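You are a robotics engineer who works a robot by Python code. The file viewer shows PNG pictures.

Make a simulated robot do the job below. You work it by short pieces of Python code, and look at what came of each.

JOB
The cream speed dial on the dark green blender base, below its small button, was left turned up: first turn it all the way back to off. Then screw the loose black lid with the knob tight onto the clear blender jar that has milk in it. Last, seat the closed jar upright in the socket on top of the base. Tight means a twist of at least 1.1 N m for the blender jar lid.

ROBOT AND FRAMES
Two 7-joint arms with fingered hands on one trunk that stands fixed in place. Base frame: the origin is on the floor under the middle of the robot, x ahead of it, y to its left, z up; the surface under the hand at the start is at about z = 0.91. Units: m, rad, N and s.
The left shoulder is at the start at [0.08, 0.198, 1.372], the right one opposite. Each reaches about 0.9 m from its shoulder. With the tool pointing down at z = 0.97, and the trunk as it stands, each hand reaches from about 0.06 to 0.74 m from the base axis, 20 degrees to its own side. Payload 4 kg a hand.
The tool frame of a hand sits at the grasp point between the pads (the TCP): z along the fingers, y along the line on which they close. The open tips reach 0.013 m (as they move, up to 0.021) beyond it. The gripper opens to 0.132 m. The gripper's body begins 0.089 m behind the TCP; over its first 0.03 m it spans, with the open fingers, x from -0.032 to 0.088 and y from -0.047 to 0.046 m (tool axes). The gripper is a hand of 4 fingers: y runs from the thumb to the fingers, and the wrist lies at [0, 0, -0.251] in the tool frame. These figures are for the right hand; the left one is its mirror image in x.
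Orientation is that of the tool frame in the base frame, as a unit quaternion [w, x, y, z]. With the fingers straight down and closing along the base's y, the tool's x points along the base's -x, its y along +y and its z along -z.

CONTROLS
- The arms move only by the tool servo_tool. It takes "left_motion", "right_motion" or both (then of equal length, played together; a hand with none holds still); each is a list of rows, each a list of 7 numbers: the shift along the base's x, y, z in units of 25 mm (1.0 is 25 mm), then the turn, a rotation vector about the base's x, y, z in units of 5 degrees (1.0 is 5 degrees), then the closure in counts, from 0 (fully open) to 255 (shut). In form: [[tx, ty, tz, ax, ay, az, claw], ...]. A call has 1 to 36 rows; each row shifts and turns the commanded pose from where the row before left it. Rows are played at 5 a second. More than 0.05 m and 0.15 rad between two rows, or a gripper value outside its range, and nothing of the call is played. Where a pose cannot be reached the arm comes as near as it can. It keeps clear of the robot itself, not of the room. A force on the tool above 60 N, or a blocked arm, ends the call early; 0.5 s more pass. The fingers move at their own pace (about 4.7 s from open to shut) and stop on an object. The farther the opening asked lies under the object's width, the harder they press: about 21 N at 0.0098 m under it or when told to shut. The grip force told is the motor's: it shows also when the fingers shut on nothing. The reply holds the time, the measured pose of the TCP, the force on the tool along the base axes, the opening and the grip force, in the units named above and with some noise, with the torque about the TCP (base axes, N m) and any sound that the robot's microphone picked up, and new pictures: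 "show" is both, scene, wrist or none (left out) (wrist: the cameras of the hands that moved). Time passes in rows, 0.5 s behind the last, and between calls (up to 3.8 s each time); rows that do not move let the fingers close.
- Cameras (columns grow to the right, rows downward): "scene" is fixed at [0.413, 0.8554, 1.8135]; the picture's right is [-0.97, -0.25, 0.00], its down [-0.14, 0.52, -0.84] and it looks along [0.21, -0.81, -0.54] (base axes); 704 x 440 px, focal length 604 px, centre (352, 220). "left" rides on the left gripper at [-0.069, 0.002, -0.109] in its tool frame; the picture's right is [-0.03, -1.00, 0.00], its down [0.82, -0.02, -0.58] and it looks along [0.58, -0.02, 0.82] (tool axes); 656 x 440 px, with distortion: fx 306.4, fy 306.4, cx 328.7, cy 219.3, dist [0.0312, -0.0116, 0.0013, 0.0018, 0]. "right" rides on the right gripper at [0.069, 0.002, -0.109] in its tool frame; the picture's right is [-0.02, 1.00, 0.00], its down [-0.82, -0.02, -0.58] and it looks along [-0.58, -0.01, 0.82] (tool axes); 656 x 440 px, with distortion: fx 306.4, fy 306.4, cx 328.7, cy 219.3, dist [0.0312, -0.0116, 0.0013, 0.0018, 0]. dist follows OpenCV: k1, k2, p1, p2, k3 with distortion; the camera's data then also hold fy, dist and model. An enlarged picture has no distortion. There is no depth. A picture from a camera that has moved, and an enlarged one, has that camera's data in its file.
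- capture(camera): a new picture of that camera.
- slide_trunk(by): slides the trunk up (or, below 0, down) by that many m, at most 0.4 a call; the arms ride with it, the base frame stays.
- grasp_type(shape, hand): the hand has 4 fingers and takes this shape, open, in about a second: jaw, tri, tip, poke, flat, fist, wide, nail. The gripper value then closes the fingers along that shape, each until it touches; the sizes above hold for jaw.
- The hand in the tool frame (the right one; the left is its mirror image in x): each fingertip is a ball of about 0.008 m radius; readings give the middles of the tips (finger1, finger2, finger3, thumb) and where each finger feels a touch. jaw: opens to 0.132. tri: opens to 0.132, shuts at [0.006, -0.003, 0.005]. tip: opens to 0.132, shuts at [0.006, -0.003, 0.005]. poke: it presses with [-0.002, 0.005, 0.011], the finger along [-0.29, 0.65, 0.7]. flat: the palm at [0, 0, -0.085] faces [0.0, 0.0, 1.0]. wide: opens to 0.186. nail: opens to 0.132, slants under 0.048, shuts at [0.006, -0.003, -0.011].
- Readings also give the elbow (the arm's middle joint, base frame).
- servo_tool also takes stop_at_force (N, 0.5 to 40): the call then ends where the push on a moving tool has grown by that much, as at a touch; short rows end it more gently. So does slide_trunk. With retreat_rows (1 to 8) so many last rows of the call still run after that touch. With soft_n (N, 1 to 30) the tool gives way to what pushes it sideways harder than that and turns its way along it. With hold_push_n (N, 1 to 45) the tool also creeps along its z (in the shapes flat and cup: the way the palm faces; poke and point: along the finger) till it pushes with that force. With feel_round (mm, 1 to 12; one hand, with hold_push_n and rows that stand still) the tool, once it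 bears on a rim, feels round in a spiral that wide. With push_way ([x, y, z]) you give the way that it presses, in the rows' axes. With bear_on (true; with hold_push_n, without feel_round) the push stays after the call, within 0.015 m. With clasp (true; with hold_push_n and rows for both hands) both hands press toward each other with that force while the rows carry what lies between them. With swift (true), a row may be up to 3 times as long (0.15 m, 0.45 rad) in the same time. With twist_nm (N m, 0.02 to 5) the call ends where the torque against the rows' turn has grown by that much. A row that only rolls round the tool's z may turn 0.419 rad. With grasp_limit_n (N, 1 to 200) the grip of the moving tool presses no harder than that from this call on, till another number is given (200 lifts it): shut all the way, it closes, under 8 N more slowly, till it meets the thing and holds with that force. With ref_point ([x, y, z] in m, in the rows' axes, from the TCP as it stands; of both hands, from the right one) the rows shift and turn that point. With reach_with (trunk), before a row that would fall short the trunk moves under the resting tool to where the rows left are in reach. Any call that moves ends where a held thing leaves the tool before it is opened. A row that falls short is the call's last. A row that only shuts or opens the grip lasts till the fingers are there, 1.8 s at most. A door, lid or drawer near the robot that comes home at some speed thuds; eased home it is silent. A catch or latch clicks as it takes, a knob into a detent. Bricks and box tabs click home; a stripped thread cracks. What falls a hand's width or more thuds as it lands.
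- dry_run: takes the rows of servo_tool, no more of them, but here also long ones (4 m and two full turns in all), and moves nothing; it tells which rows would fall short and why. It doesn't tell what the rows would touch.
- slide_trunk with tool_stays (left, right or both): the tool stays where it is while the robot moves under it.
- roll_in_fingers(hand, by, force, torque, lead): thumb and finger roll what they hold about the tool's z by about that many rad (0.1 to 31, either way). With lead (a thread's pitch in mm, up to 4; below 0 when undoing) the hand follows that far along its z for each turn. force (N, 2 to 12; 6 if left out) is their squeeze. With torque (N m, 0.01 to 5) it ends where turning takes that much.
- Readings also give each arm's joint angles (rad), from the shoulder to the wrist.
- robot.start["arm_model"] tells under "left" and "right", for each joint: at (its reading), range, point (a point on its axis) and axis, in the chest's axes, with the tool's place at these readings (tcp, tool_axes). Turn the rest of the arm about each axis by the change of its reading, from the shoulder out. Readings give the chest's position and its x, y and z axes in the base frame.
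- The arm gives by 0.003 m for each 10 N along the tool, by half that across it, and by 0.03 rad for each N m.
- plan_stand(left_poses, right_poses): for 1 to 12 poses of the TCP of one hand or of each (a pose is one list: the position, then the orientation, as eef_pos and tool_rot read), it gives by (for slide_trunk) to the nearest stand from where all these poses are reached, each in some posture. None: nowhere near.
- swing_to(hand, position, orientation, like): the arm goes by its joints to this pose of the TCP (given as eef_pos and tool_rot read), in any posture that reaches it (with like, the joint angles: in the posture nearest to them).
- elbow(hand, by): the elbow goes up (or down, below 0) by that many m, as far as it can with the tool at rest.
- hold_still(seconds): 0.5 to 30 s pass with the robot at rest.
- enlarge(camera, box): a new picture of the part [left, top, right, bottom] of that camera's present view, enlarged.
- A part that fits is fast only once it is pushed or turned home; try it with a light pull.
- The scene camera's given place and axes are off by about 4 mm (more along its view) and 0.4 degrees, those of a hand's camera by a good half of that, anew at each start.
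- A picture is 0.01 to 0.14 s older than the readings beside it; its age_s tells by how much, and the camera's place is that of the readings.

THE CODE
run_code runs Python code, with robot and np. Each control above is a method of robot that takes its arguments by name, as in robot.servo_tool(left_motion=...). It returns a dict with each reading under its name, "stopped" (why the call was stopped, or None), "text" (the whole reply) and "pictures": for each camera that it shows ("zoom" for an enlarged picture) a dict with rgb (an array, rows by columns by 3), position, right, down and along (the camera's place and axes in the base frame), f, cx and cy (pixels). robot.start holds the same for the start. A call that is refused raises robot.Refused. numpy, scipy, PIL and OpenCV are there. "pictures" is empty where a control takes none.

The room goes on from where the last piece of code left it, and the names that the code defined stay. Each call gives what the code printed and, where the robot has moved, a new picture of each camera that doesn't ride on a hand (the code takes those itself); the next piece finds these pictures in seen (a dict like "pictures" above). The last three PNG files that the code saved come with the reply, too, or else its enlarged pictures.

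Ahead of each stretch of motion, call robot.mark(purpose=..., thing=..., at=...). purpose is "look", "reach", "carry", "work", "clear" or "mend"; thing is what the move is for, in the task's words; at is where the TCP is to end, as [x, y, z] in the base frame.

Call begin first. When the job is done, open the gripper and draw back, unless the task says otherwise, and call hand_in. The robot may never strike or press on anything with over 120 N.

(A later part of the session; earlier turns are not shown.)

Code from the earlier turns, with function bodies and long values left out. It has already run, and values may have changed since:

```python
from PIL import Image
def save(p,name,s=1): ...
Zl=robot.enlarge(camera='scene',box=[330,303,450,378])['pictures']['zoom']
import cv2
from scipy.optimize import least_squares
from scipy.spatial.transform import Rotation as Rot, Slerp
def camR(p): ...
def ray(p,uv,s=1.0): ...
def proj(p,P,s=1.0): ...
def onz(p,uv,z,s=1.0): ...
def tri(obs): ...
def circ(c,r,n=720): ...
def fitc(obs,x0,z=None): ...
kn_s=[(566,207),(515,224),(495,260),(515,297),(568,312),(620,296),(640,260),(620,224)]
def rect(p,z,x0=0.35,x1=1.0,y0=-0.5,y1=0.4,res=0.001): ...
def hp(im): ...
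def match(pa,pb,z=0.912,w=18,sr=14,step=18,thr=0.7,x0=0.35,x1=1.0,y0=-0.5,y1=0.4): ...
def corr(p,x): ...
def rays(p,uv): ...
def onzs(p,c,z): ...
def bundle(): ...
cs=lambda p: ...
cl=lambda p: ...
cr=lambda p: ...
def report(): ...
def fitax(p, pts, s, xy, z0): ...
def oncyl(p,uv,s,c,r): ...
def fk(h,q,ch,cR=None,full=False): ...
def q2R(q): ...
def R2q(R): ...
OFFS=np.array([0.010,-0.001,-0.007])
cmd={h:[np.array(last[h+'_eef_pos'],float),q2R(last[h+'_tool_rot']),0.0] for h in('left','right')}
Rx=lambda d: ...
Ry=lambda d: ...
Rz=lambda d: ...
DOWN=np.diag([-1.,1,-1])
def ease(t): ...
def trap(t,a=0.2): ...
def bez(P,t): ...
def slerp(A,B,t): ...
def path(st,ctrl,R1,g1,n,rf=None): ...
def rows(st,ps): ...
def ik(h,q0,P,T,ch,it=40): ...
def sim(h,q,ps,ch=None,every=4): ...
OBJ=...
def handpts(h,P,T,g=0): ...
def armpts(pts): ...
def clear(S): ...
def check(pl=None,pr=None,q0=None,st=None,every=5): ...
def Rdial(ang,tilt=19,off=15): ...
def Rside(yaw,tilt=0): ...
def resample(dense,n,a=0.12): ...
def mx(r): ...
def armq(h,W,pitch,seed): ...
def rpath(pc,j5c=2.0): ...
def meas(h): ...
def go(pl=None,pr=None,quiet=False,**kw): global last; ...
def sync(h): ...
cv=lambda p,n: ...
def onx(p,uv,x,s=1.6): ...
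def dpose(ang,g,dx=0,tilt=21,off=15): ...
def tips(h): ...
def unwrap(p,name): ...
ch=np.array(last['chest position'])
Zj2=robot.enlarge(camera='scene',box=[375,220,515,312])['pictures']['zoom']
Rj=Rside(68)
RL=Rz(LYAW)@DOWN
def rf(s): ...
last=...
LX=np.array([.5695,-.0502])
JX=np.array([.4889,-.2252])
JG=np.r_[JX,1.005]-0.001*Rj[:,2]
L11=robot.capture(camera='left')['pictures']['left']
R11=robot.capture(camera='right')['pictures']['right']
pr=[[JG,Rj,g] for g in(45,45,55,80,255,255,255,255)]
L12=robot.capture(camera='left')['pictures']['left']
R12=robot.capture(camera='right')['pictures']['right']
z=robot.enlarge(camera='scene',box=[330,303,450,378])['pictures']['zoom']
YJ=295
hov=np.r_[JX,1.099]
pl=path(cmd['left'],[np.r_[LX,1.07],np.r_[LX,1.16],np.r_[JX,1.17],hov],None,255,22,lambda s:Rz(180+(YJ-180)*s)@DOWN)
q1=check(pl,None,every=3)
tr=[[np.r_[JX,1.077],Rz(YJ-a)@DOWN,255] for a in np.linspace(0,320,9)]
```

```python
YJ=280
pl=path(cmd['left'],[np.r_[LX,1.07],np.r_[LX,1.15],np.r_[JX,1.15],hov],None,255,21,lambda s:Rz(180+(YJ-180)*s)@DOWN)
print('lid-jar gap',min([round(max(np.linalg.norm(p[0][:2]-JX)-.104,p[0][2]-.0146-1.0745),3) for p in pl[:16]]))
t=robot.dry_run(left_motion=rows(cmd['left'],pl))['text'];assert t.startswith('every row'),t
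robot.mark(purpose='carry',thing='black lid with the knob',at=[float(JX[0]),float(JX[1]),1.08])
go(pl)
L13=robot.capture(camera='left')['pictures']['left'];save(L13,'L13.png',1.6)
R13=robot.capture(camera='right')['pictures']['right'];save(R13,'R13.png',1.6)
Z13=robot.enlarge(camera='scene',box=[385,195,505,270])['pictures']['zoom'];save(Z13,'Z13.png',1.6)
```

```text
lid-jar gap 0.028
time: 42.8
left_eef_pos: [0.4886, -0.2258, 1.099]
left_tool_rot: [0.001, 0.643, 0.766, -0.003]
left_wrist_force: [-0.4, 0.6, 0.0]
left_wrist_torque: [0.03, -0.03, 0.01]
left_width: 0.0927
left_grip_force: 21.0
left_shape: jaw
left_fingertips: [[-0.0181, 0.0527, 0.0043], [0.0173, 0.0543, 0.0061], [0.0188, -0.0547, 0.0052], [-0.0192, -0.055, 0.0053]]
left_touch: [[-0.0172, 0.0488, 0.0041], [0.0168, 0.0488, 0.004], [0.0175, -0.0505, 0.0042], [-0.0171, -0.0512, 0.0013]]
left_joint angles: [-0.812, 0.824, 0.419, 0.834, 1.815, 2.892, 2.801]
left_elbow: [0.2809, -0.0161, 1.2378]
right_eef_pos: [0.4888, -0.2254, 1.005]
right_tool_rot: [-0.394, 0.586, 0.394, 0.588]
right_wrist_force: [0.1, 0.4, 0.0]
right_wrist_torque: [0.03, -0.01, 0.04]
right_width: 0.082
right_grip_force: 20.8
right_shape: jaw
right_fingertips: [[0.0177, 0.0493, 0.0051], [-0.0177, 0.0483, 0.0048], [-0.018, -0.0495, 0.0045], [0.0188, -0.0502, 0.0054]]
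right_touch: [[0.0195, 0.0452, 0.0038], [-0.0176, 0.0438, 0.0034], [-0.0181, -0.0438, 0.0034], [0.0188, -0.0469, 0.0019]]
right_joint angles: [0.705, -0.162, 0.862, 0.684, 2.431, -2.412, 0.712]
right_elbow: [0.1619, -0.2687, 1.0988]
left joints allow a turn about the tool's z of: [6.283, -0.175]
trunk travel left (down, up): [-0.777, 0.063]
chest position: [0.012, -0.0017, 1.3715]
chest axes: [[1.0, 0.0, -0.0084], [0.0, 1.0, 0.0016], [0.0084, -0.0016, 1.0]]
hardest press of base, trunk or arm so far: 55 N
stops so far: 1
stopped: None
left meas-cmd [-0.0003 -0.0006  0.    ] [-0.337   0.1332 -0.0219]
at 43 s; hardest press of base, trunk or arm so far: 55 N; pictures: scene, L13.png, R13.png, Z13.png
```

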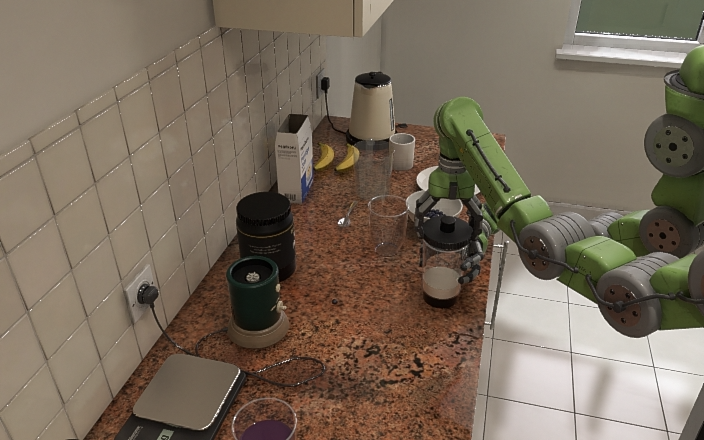

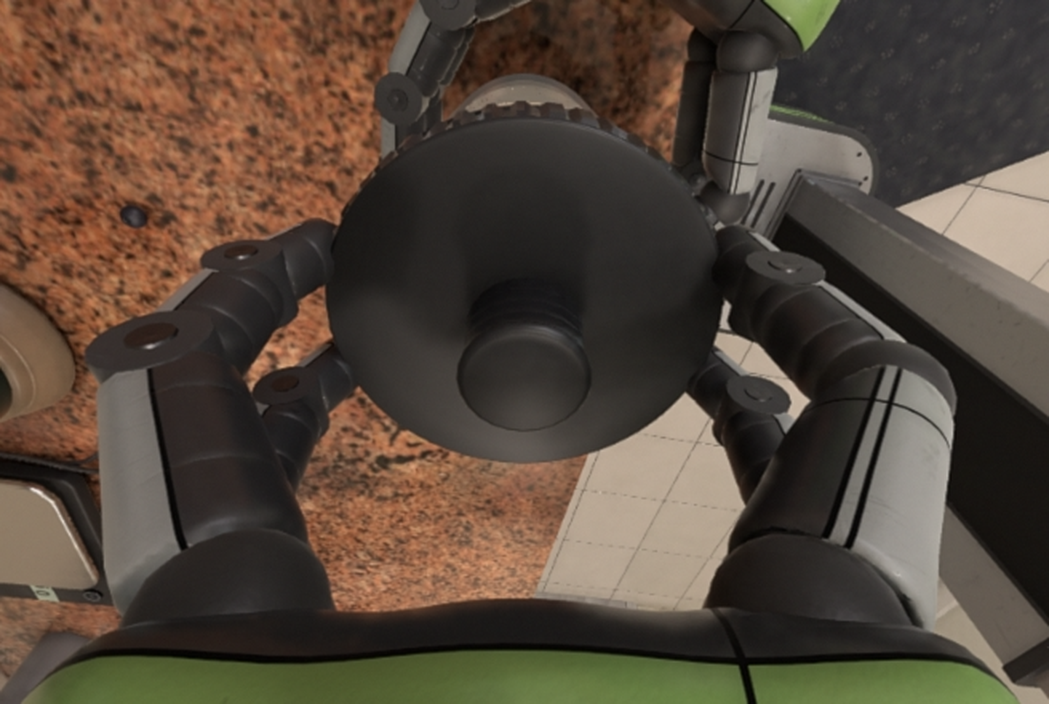

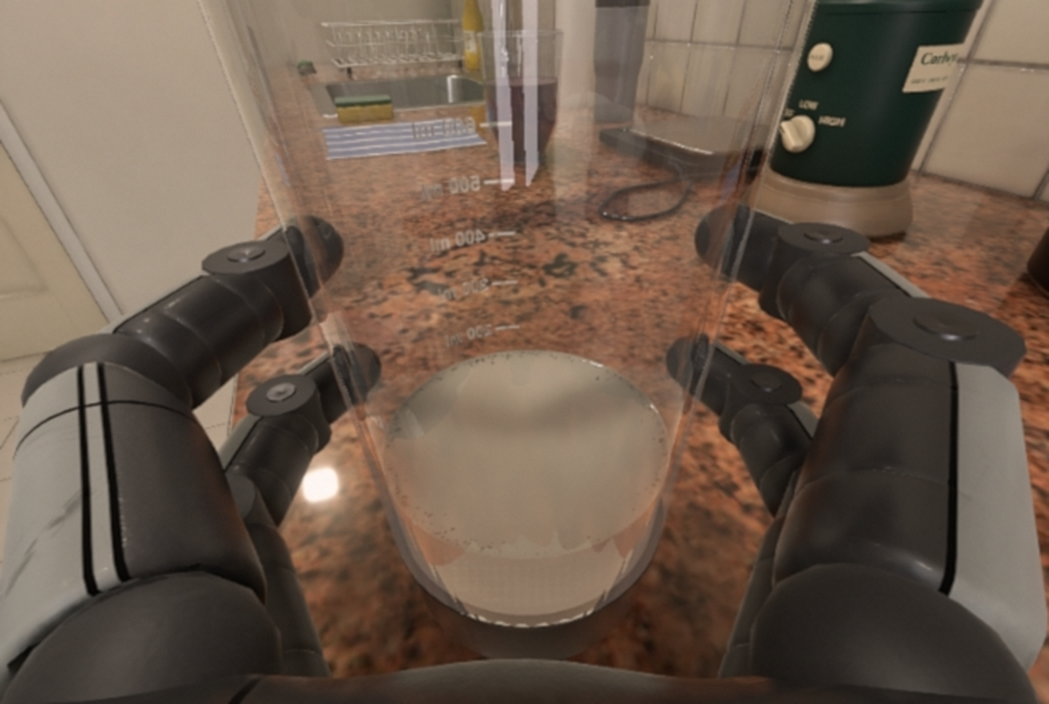

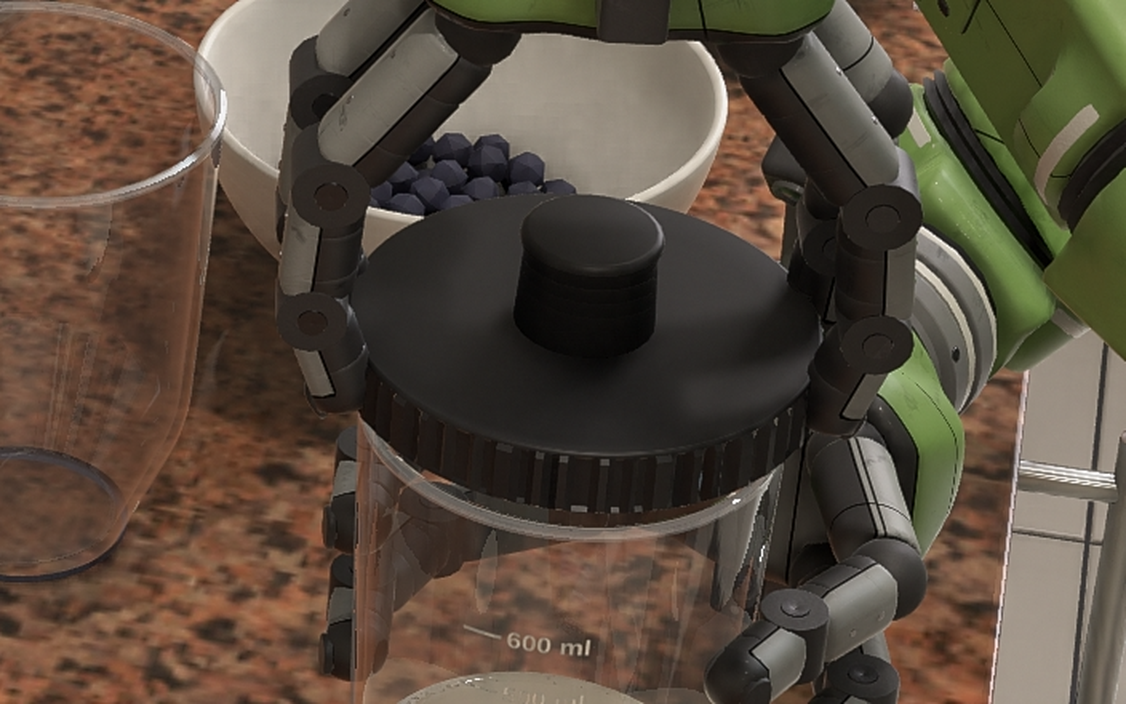

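```python
def overlay(p,circles,name,s=1.6):
    im=np.array(Image.fromarray(p['rgb']).resize((int(p['rgb'].shape[1]*s),int(p['rgb'].shape[0]*s)),Image.LANCZOS))
    for c,r,col in circles:
        for u in proj(p,circ(c,r,120),s):cv2.circle(im,(int(round(u[0]-.5)),int(round(u[1]-.5))),1,col,-1)
    Image.fromarray(im).save(name)
k13=[(592,195),(545,206),(521,236),(545,266),(595,278),(642,268),(664,240),(640,208)]
print('knob now',fitc([(cs(Z13),k13,1.6)],[.489,-.225,.016],z=.9487+1.099-.925))
print('knob before',fitc([(cs(Zl),kn_s,1.6)],[.57,-.05,.016],z=.9487))
print('rim now',fitc([(cs(Z13),[(360,437),(400,485),(470,524),(580,543),(680,531),(745,503),(778,470)],1.6)],[.489,-.225,.05],z=1.0745))
lid13=[(525,118),(440,132),(370,182),(335,240),(327,300),(355,380),(430,442),(525,463),(620,445),(690,382),(722,300),(712,230),(670,168),(600,129)]
print('lid in left cam',fitc([(cl(L13),lid13,1.6)],[.489,-.225,.05],z=1.100))
overlay(cs(Z13),[(np.r_[JX,1.0745],.0495,(0,255,0)),(np.r_[JX,1.100],.0533,(255,0,0)),(np.r_[JX,1.0845],.054,(0,200,255))],'a.png')
```

```text
knob now (array([ 0.4882, -0.2251,  0.0164]), np.float64(0.0006646936635143424))
knob before (array([ 0.5696, -0.0501,  0.0162]), np.float64(0.0004088302483952845))
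rim now (array([ 0.4897, -0.2234,  0.0491]), np.float64(0.0004063061778827533))
lid in left cam (array([ 0.4865, -0.2243,  0.0532]), np.float64(0.0004989912427946984))
at 43 s; hardest press of base, trunk or arm so far: 55 N; pictures: a.png
```

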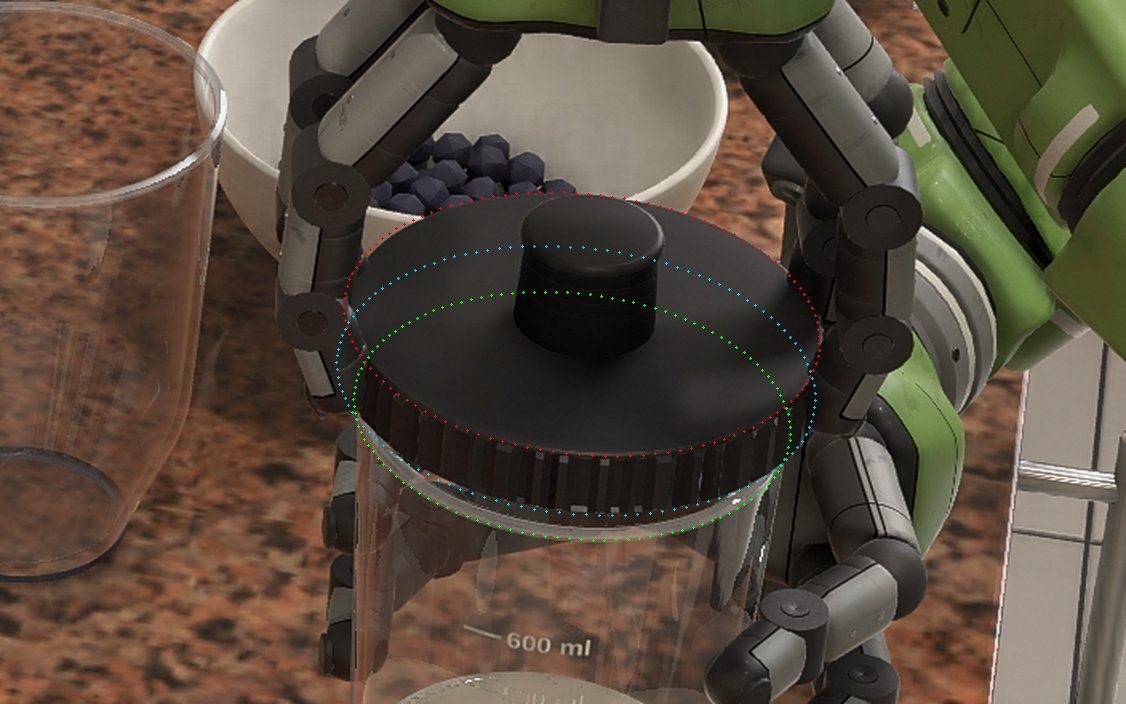

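```python
c0=JX+[0.001,0.0003]
pl=[[np.r_[c0,z],Rz(YJ)@DOWN,255] for z in(1.096,1.093,1.090,1.088,1.086,1.0845,1.083,1.0815,1.080,1.0785,1.077,1.0755,1.074)]
go(pl,stop_at_force=4)
Z14=robot.enlarge(camera='scene',box=[385,195,505,270])['pictures']['zoom']
zz=last['left_eef_pos'][2]
overlay(cs(Z14),[(np.r_[JX,zz+.001],.0533,(255,0,0)),(np.r_[JX,zz-.0145],.054,(0,200,255))],'a.png')
L14=robot.capture(camera='left')['pictures']['left'];save(L14,'L14.png',1.6)
R14=robot.capture(camera='right')['pictures']['right'];save(R14,'R14.png',1.6)
```

```text
time: 44.5
left_eef_pos: [0.4897, -0.224, 1.0886]
left_tool_rot: [0.003, 0.643, 0.766, -0.003]
left_wrist_force: [-0.3, -0.2, 0.7]
left_wrist_torque: [-0.04, -0.03, 0.01]
left_width: 0.0923
left_grip_force: 21.1
left_shape: jaw
left_fingertips: [[-0.0181, 0.0527, 0.0043], [0.0173, 0.0543, 0.0061], [0.0188, -0.0547, 0.0052], [-0.0192, -0.055, 0.0053]]
left_touch: [[-0.0165, 0.0487, 0.0038], [0.0166, 0.0489, 0.0044], [0.0172, -0.051, 0.0038], [-0.0172, -0.0509, 0.0012]]
left_joint angles: [-0.81, 0.82, 0.37, 0.885, 1.841, 2.866, 2.824]
left_elbow: [0.283, -0.0149, 1.2293]
right_eef_pos: [0.4889, -0.2255, 1.0049]
right_tool_rot: [-0.395, 0.585, 0.395, 0.588]
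right_wrist_force: [0.1, -1.3, -0.1]
right_wrist_torque: [0.05, 0.01, -0.02]
right_width: 0.0819
right_grip_force: 20.5
right_shape: jaw
right_fingertips: [[0.0177, 0.0493, 0.0051], [-0.0177, 0.0483, 0.0048], [-0.018, -0.0495, 0.0045], [0.0188, -0.0502, 0.0054]]
right_touch: [[0.0189, 0.0453, 0.0039], [-0.0178, 0.0438, 0.0038], [-0.0182, -0.0441, 0.0044], [0.0188, -0.0468, 0.0023]]
right_joint angles: [0.705, -0.162, 0.86, 0.684, 2.431, -2.412, 0.712]
right_elbow: [0.1624, -0.2687, 1.1025]
left joints allow a turn about the tool's z of: [6.283, -0.175]
trunk travel left (down, up): [-0.781, 0.059]
chest position: [0.0119, -0.0018, 1.3715]
chest axes: [[1.0, 0.0, -0.0083], [0.0, 1.0, 0.0017], [0.0083, -0.0017, 1.0]]
hardest press of base, trunk or arm so far: 55 N
stops so far: 1
stopped in row 6 (left hand): the force on the tool changed by as much as was asked; the commanded pose now lies on the row's line, as far along as the tool got
stopped: stopped in row 6 (left hand): the force on the tool changed by as much as was asked; the commanded pose now lies on the row's line, as far along as the tool got
left meas-cmd [-0.0002  0.0009  0.0146] [-0.4843 -0.0424 -0.0219]
at 44 s; hardest press of base, trunk or arm so far: 55 N; pictures: scene, a.png, L14.png, R14.png
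```

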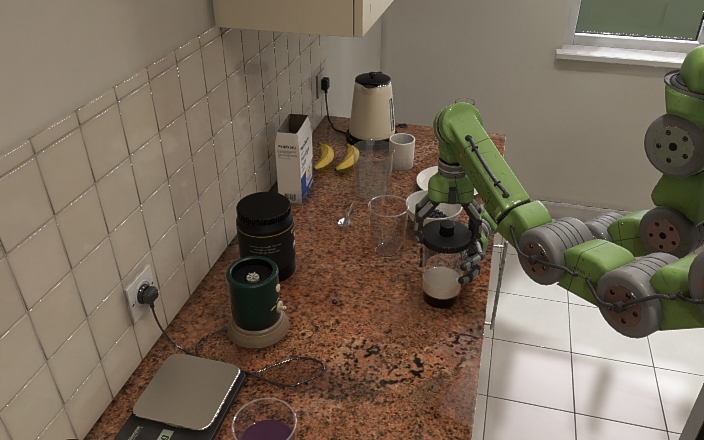

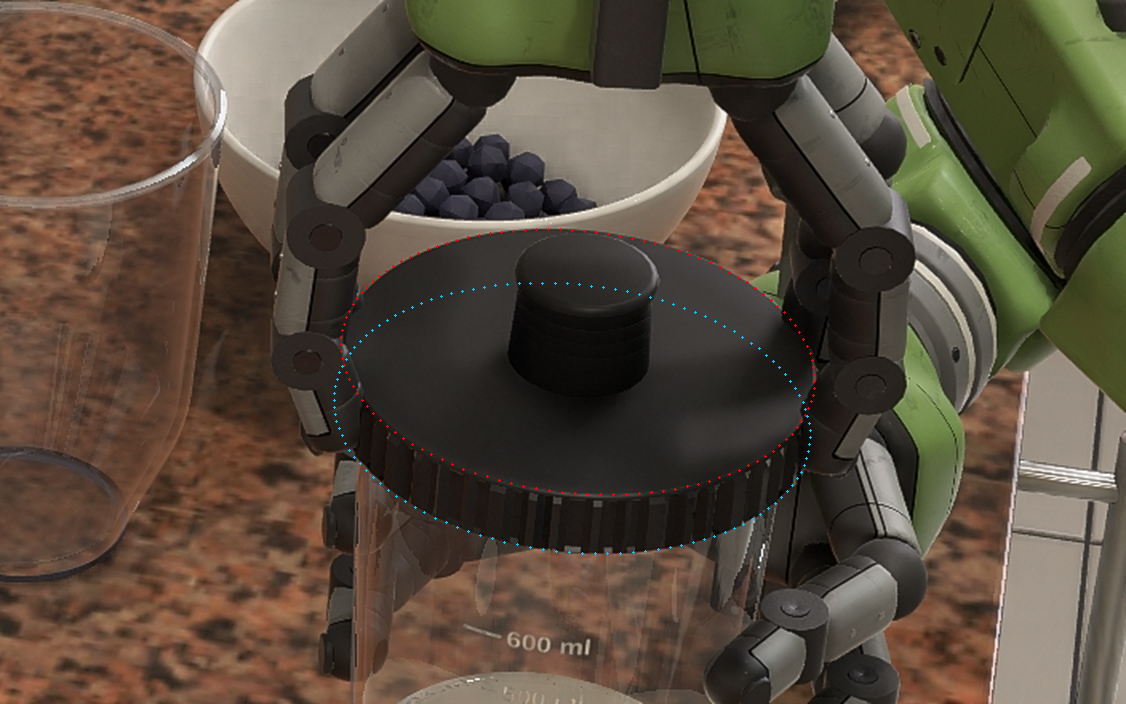

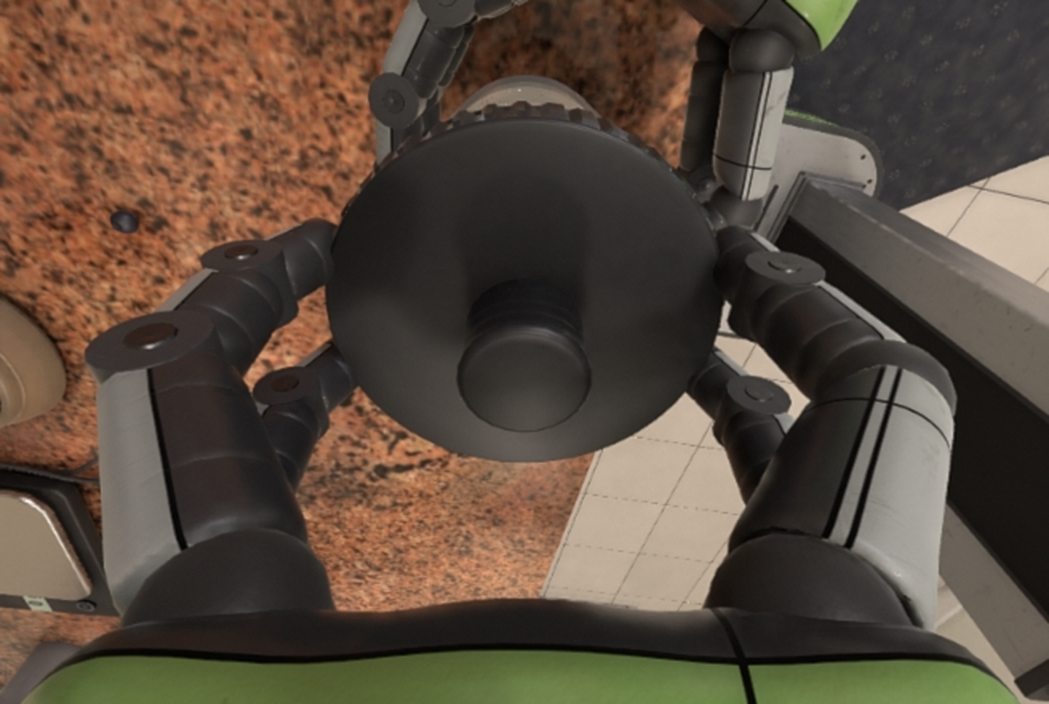

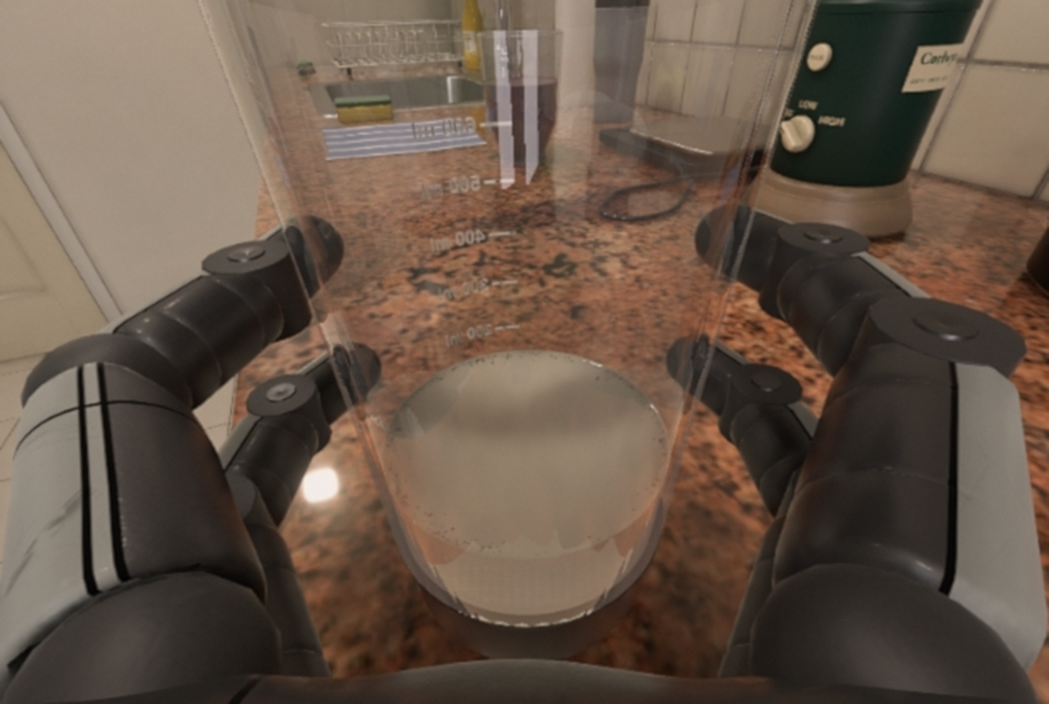

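```python
cmd['left'][0]=np.r_[c0,last['left_eef_pos'][2]]
robot.mark(purpose='work',thing='black lid with the knob',at=[float(JX[0]),float(JX[1]),1.08])
pl=[list(cmd['left']) for _ in range(5)]
go(pl,hold_push_n=6)
```

```text
time: 46.0
left_eef_pos: [0.4885, -0.2247, 1.0881]
left_tool_rot: [0.005, 0.642, 0.767, -0.004]
left_wrist_force: [-1.0, -0.1, 4.2]
left_mean force: [-0.9, -0.15, 4.23]
left_wrist_torque: [-0.14, -0.07, -0.02]
left_width: 0.0922
left_grip_force: 21.8
left_shape: jaw
left_fingertips: [[-0.0181, 0.0527, 0.0043], [0.0173, 0.0543, 0.0061], [0.0188, -0.0547, 0.0052], [-0.0192, -0.055, 0.0053]]
left_touch: [[-0.0179, 0.0487, 0.0041], [0.0172, 0.0488, 0.0039], [0.0171, -0.0512, 0.0043], [-0.0174, -0.0507, 0.0017]]
left_joint angles: [-0.808, 0.82, 0.361, 0.897, 1.848, 2.861, 2.829]
left_elbow: [0.2803, -0.0149, 1.2253]
right_eef_pos: [0.4888, -0.2256, 1.0049]
right_tool_rot: [-0.395, 0.585, 0.395, 0.588]
right_wrist_force: [1.0, 0.0, 0.1]
right_mean force: [0.25, -1.29, -0.02]
right_wrist_torque: [0.11, -0.01, -0.04]
right_width: 0.0819
right_grip_force: 21.6
right_shape: jaw
right_fingertips: [[0.0177, 0.0493, 0.0051], [-0.0177, 0.0483, 0.0048], [-0.018, -0.0495, 0.0045], [0.0188, -0.0502, 0.0054]]
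right_touch: [[0.0189, 0.0451, 0.0046], [-0.018, 0.0437, 0.004], [-0.0184, -0.0437, 0.0042], [0.0188, -0.0466, 0.002]]
right_joint angles: [0.705, -0.161, 0.859, 0.684, 2.431, -2.41, 0.71]
right_elbow: [0.1624, -0.2687, 1.1025]
left joints allow a turn about the tool's z of: [6.283, -0.175]
trunk travel left (down, up): [-0.781, 0.059]
chest position: [0.0115, -0.0017, 1.3715]
chest axes: [[1.0, 0.0, -0.008], [0.0, 1.0, 0.0016], [0.008, -0.0016, 1.0]]
hardest press of base, trunk or arm so far: 55 N
stops so far: 1
stopped: None
left meas-cmd [-0.0014  0.0002 -0.0005] [-0.7192 -0.1442  0.1395]
at 46 s; hardest press of base, trunk or arm so far: 55 N; pictures: scene
```

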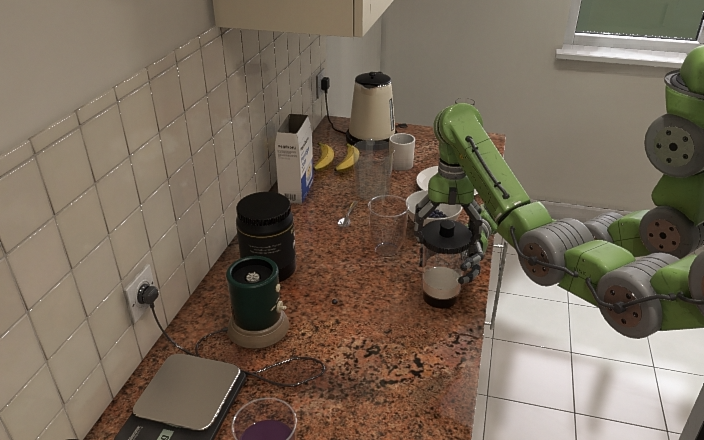

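```python
P0=cmd['left'][0].copy()
pl=[[P0+np.array([.0009,-.0014,0])*s,cmd['left'][1],255] for s in(.3,.6,.85,1,1,1,1)]
go(pl,hold_push_n=4)
Z15=robot.enlarge(camera='scene',box=[385,195,505,270])['pictures']['zoom']
zz=last['left_eef_pos'][2]
overlay(cs(Z15),[(np.r_[JX,zz+.001],.0533,(255,0,0)),(np.r_[JX,zz-.0145],.054,(0,200,255))],'a.png')
```

```text
time: 47.9
left_eef_pos: [0.4899, -0.2258, 1.0891]
left_tool_rot: [0.004, 0.642, 0.767, -0.004]
left_wrist_force: [-2.5, 0.3, 3.7]
left_mean force: [-1.92, 0.89, 3.69]
left_wrist_torque: [-0.07, 0.0, 0.01]
left_width: 0.0922
left_grip_force: 21.0
left_shape: jaw
left_fingertips: [[-0.0181, 0.0527, 0.0043], [0.0173, 0.0543, 0.0061], [0.0188, -0.0547, 0.0052], [-0.0192, -0.055, 0.0053]]
left_touch: [[-0.0171, 0.0494, 0.0042], [0.0166, 0.0491, 0.0038], [0.0168, -0.0508, 0.0046], [-0.0166, -0.051, 0.0011]]
left_joint angles: [-0.808, 0.831, 0.351, 0.894, 1.852, 2.857, 2.833]
left_elbow: [0.2837, -0.0156, 1.2264]
right_eef_pos: [0.4889, -0.2256, 1.005]
right_tool_rot: [-0.395, 0.586, 0.393, 0.588]
right_wrist_force: [0.3, -1.5, -0.6]
right_mean force: [1.34, -1.46, -0.09]
right_wrist_torque: [0.1, 0.03, -0.01]
right_width: 0.0819
right_grip_force: 20.9
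right_shape: jaw
right_fingertips: [[0.0177, 0.0493, 0.0051], [-0.0177, 0.0483, 0.0048], [-0.018, -0.0495, 0.0045], [0.0188, -0.0502, 0.0054]]
right_touch: [[0.019, 0.0461, 0.0045], [-0.0177, 0.0438, 0.0038], [-0.0181, -0.0444, 0.0034], [0.0188, -0.0471, 0.0019]]
right_joint angles: [0.705, -0.161, 0.86, 0.682, 2.431, -2.41, 0.712]
right_elbow: [0.1624, -0.2687, 1.1025]
left joints allow a turn about the tool's z of: [6.283, -0.175]
trunk travel left (down, up): [-0.781, 0.059]
chest position: [0.0116, -0.0016, 1.3715]
chest axes: [[1.0, 0.0, -0.0081], [0.0, 1.0, 0.0015], [0.0081, -0.0015, 1.0]]
hardest press of base, trunk or arm so far: 55 N
stops so far: 1
stopped: None
left meas-cmd [-0.0009  0.0005  0.0005] [-0.6456 -0.0565  0.1395]
at 48 s; hardest press of base, trunk or arm so far: 55 N; pictures: scene, a.png
```

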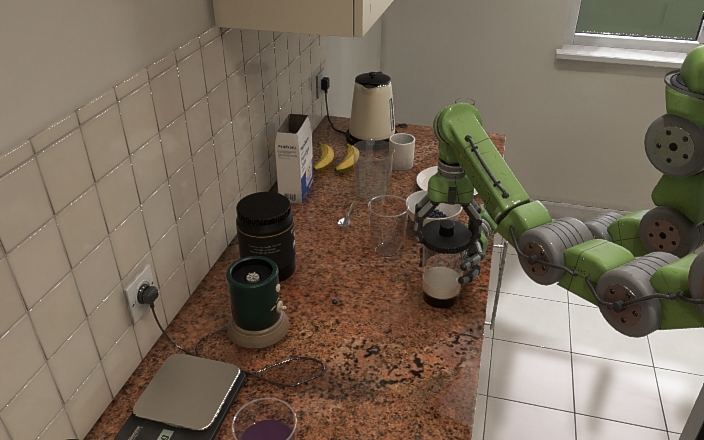

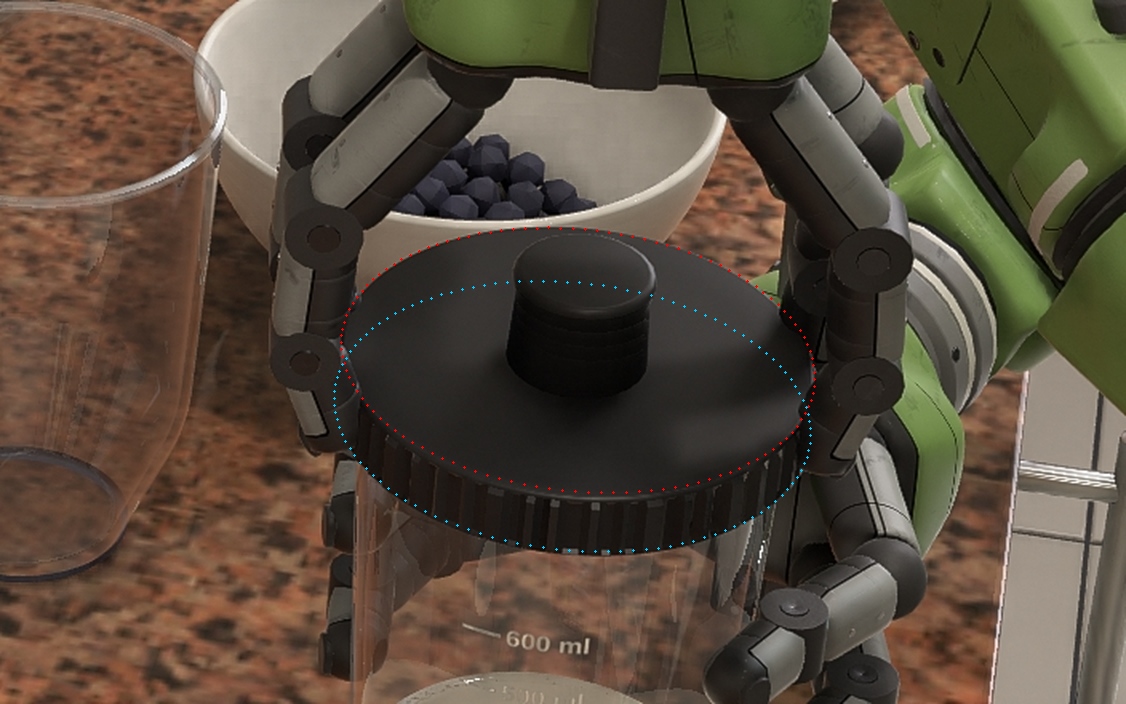

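```python
from scipy.ndimage import map_coordinates
def avg_enl(cam,box,n=4):
    ps=[robot.enlarge(camera=cam,box=box)['pictures']['zoom'] for _ in range(n)];p=dict(ps[0]);p['rgb']=np.mean([q['rgb'] for q in ps],0).astype('u1');return p
def topview(p,c,z,half=.06,res=.00015,gam=0.6):
    im=rect(p,z,c[0]-half,c[0]+half,c[1]-half,c[1]+half,res);return (255*(im/255.)**gam).astype('u1')
Z16=avg_enl('scene',[405,212,489,265])
a=topview(cs(Zj2),JX,1.0745);b=topview(cs(Z16),JX,1.0902);c=topview(cs(Zl),LX,.9261)
for im,rs in((a,(.0495,.047)),(b,(.0533,)),(c,(.0533,))):
    for r in rs:
        for t in np.linspace(0,6.28,72):cv2.circle(im,(int(round(400+r/.00015*np.cos(t))),int(round(400+r/.00015*np.sin(t)))),1,(0,255,0),-1)
Image.fromarray(np.hstack([a,b])).save('a.png');Image.fromarray(c).save('b.png')
z=robot.enlarge(camera='right',box=[110,0,530,120])['pictures']['zoom'];save(z,'z.png',1.6);print(z['cy'],z['f'])
```

```text
347.9 484.7
at 48 s; hardest press of base, trunk or arm so far: 55 N; pictures: a.png, b.png, z.png
```

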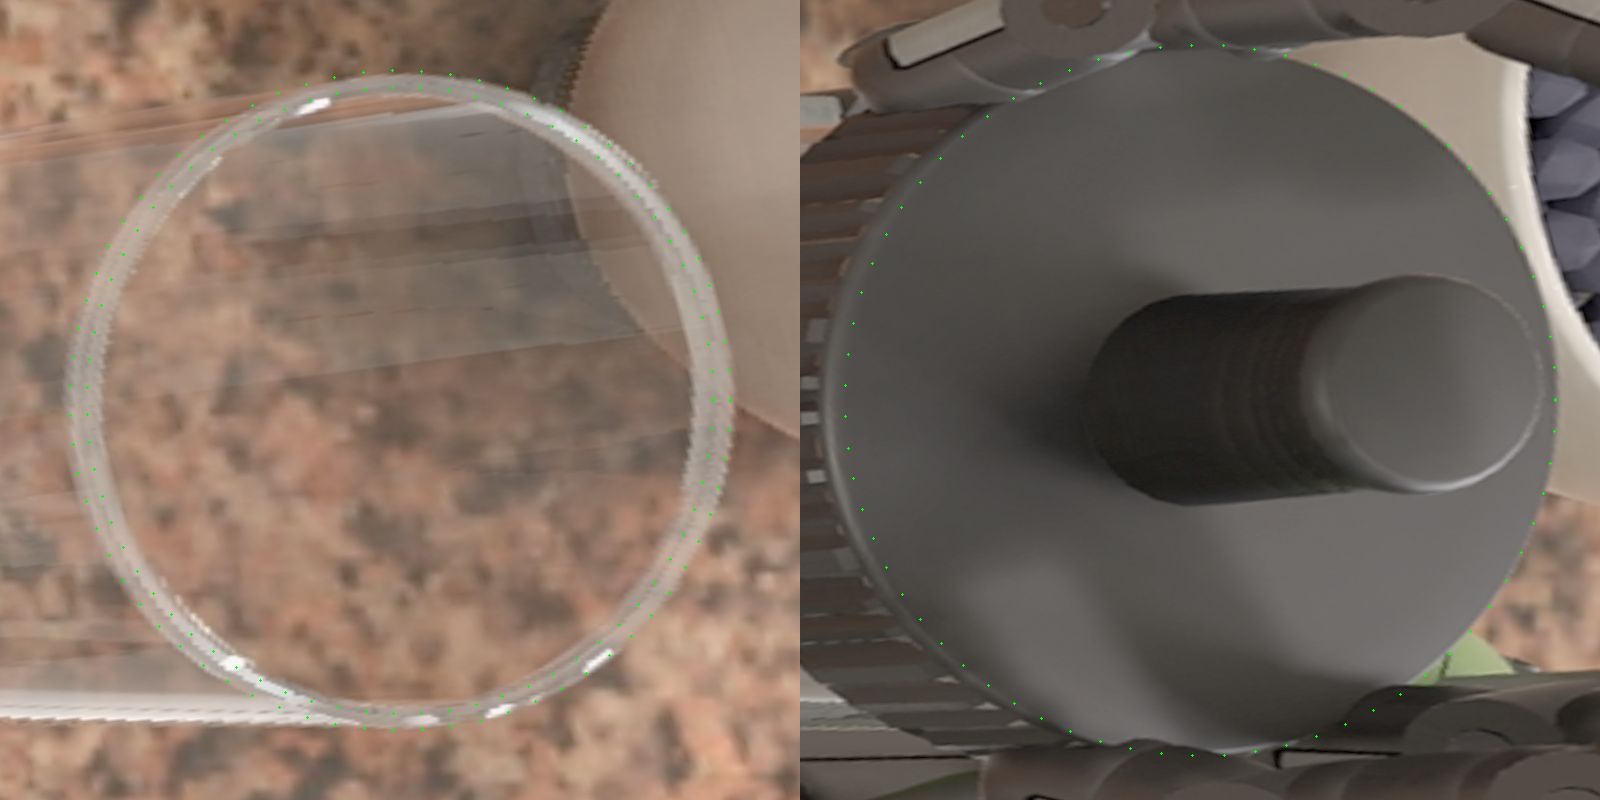

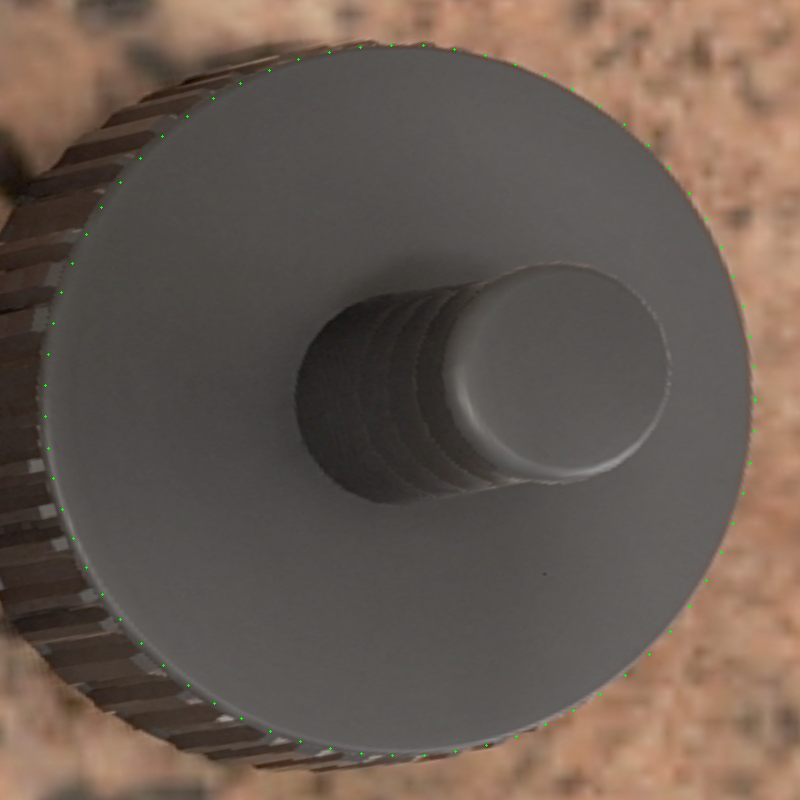

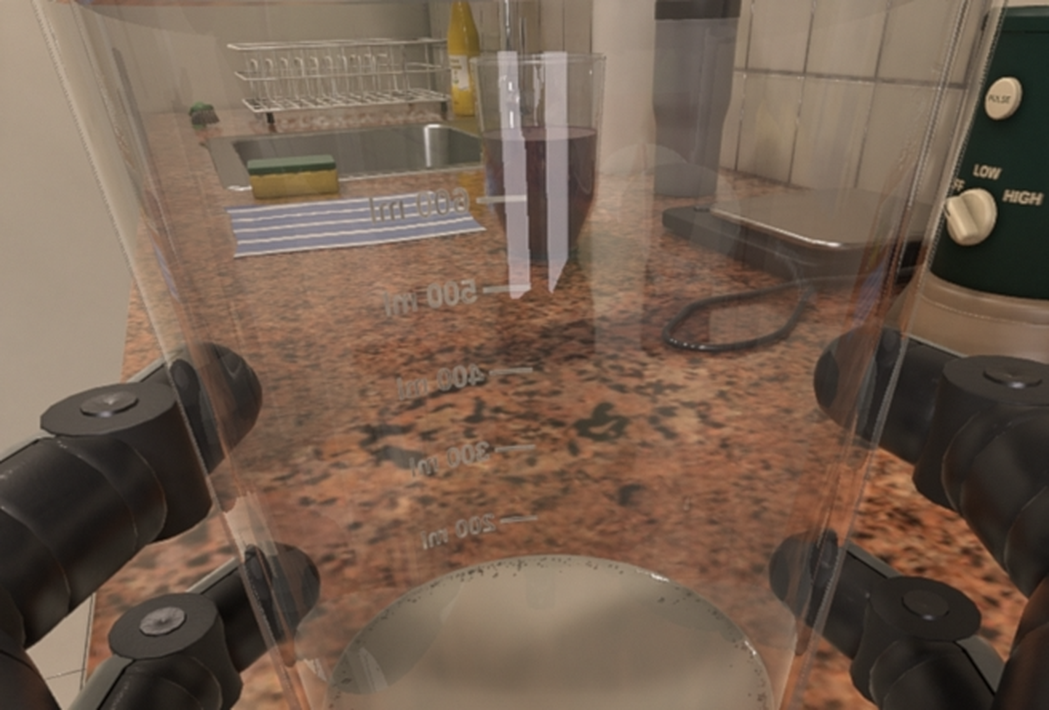

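```python
LO=np.array([0,-0.0009,0])
def lpose(yaw,z,tx=0.5):
    R=Rx(tx)@Rz(yaw)@DOWN;return [np.r_[JX,z]-R@LO,R,255]
z0=cmd['left'][0][2]
pl=[]
for i,a in enumerate([3,9,17,25,33,41,49,57,65,72]):
    p=lpose(YJ-a,z0,0.5*min(1,(i+1)/3));w=max(0,1-(i+1)/4);p[0][:2]=p[0][:2]*(1-w)+cmd['left'][0][:2]*w;pl.append(p)
go(pl,hold_push_n=6,twist_nm=0.5)
Z17=robot.enlarge(camera='scene',box=[385,195,505,270])['pictures']['zoom']
zz=last['left_eef_pos'][2]
overlay(cs(Z17),[(np.r_[JX,zz+.001],.0533,(255,0,0)),(np.r_[JX,zz-.0145],.054,(0,200,255))],'a.png')
z=robot.enlarge(camera='right',box=[110,0,530,120])['pictures']['zoom'];save(z,'z.png',1.6)
```

```text
time: 50.4
left_eef_pos: [0.4884, -0.2271, 1.0771]
left_tool_rot: [0.0, 0.97, 0.242, 0.0]
left_wrist_force: [-1.6, -2.6, 5.5]
left_wrist_torque: [-0.18, -0.05, 0.1]
left_width: 0.0918
left_grip_force: 20.6
left_shape: jaw
left_fingertips: [[-0.0186, 0.0538, 0.0051], [0.0177, 0.0542, 0.0049], [0.0188, -0.0547, 0.0052], [-0.019, -0.0535, 0.0061]]
left_touch: [[-0.0173, 0.049, 0.0048], [0.0173, 0.0507, 0.0048], [0.017, -0.0503, 0.0042], [-0.0174, -0.0497, 0.0002]]
left_joint angles: [-0.815, 0.764, 0.518, 0.719, 2.025, 2.656, 1.763]
left_elbow: [0.2763, -0.0139, 1.2349]
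right_eef_pos: [0.4876, -0.2265, 1.0046]
right_tool_rot: [-0.394, 0.587, 0.394, 0.588]
right_wrist_force: [1.0, 1.3, -0.5]
right_wrist_torque: [0.12, 0.02, -0.14]
right_width: 0.0819
right_grip_force: 20.7
right_shape: jaw
right_fingertips: [[0.0177, 0.0493, 0.0051], [-0.0177, 0.0483, 0.0048], [-0.018, -0.0495, 0.0045], [0.0188, -0.0502, 0.0054]]
right_touch: [[0.0189, 0.045, 0.0045], [-0.018, 0.0431, 0.0041], [-0.0179, -0.0442, 0.0037], [0.0188, -0.0467, 0.0016]]
right_joint angles: [0.703, -0.164, 0.86, 0.686, 2.428, -2.405, 0.709]
right_elbow: [0.1625, -0.2681, 1.0999]
left joints allow a turn about the tool's z of: [5.061, -1.396]
trunk travel left (down, up): [-0.781, 0.059]
chest position: [0.0099, -0.0022, 1.3719]
chest axes: [[1.0, -0.0001, -0.0077], [0.0001, 1.0, 0.0015], [0.0077, -0.0015, 1.0]]
hardest press of base, trunk or arm so far: 55 N
stops so far: 1
stopped: None
left meas-cmd [-0.0009 -0.0011 -0.0115] [-0.5    -0.0001  0.0169]
at 50 s; hardest press of base, trunk or arm so far: 55 N; pictures: scene, a.png, z.png
```

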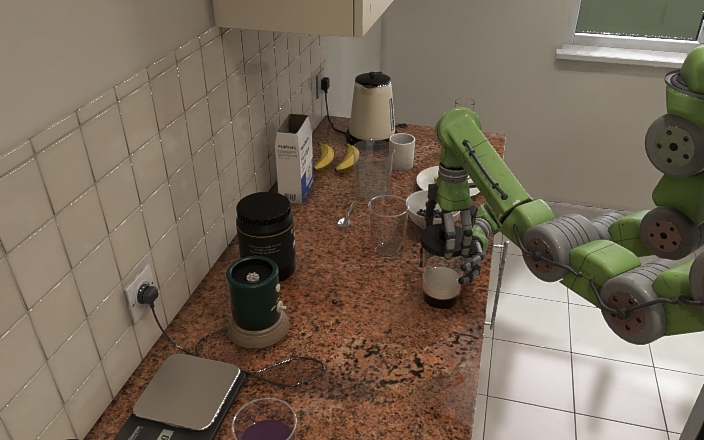

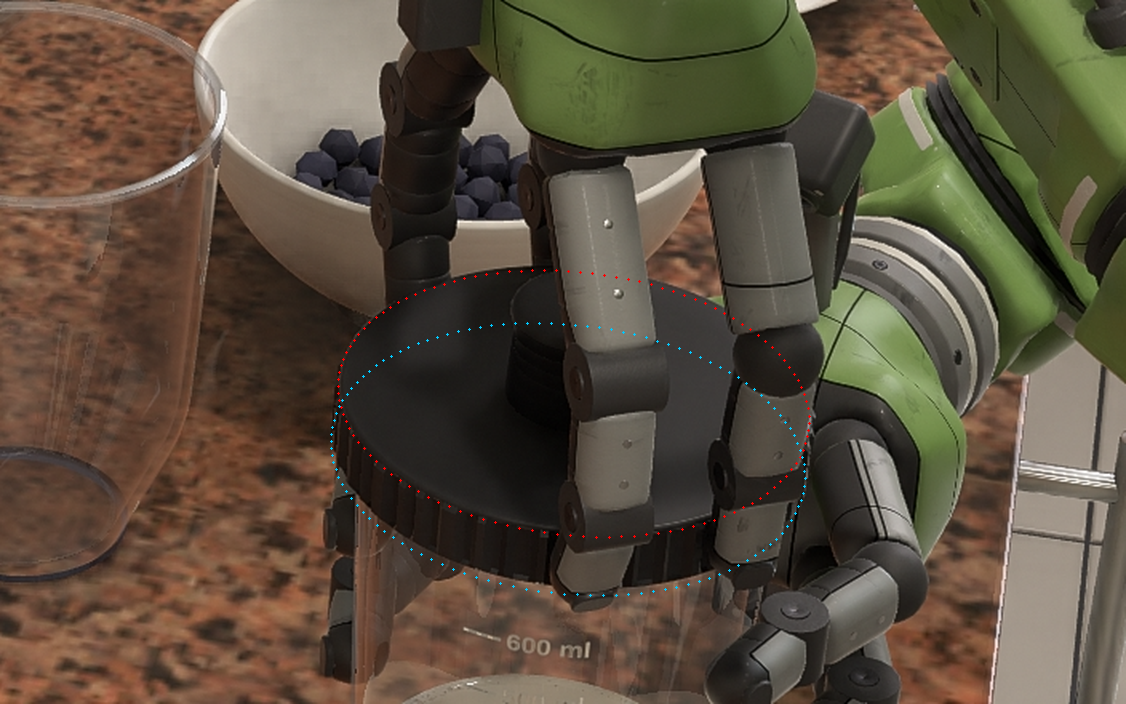

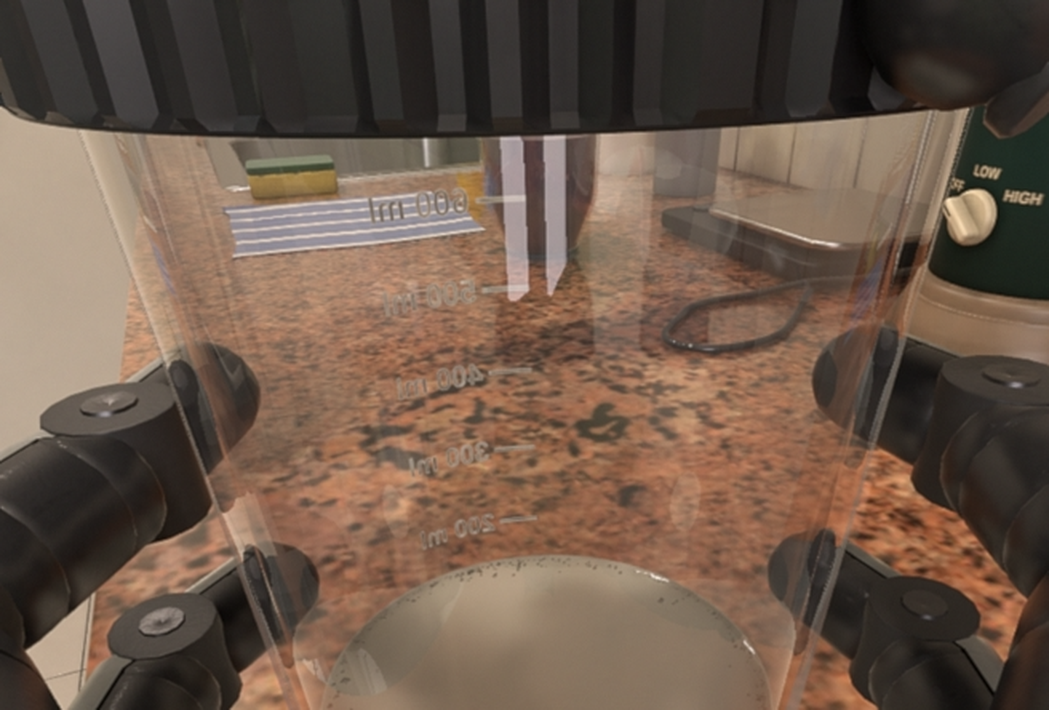

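```python
def fitlid(obs,x0):
    # obs: (cam, pts, scale, dz from the lid's top, radius)
    def res(x):
        R=Rot.from_rotvec([x[3],x[4],0]).as_matrix();n=R[:,2];out=[]
        for p,pts,s,dz,r in obs:
            c=x[:3]+n*dz;C=(circ([0,0,0],r,3000))@R.T+c;C=C[(C-p['position'])@p['along']>.01];uv=proj(p,C,s)
            for q in pts:
                k=np.argmin(np.linalg.norm(uv-q,axis=1));k=min(k,len(uv)-2);t=uv[k+1]-uv[k];t/=np.linalg.norm(t);e=np.array(q)-uv[k]
                out.append((t[0]*e[1]-t[1]*e[0])/(p['f']*s)*((C[k]-p['position'])@p['along']))
        return np.array(out)*1000
    r=least_squares(res,x0,x_scale=[.001]*3+[.01]*2,diff_step=None);return r.x[:3],np.degrees(r.x[3:]),np.std(r.fun)
print(fitlid([(cs(Z17),[(337,390),(350,345),(400,300),(460,275),(520,266),(690,292),(350,440),(400,485),(470,515),(540,528),(680,522)],1.6,0,.0533),
 (cs(Z17),[(350,492),(400,538),(470,570),(540,584),(660,582),(705,570)],1.6,-.0157,.0535),
 (cr(z),[(30,122),(150,132),(300,136),(450,137),(600,134),(750,125),(900,113)],1.6,-.0157,.053)],np.r_[JX,1.08,0,0]))
L17=robot.enlarge(camera='left',box=[150,55,510,300])['pictures']['zoom'];save(L17,'L17.png',1.6)
```

```text
(array([ 0.4895, -0.2256,  1.0792]), array([-0.5237,  1.3573]), np.float64(0.46530673016324775))
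at 50 s; hardest press of base, trunk or arm so far: 55 N; pictures: L17.png
```

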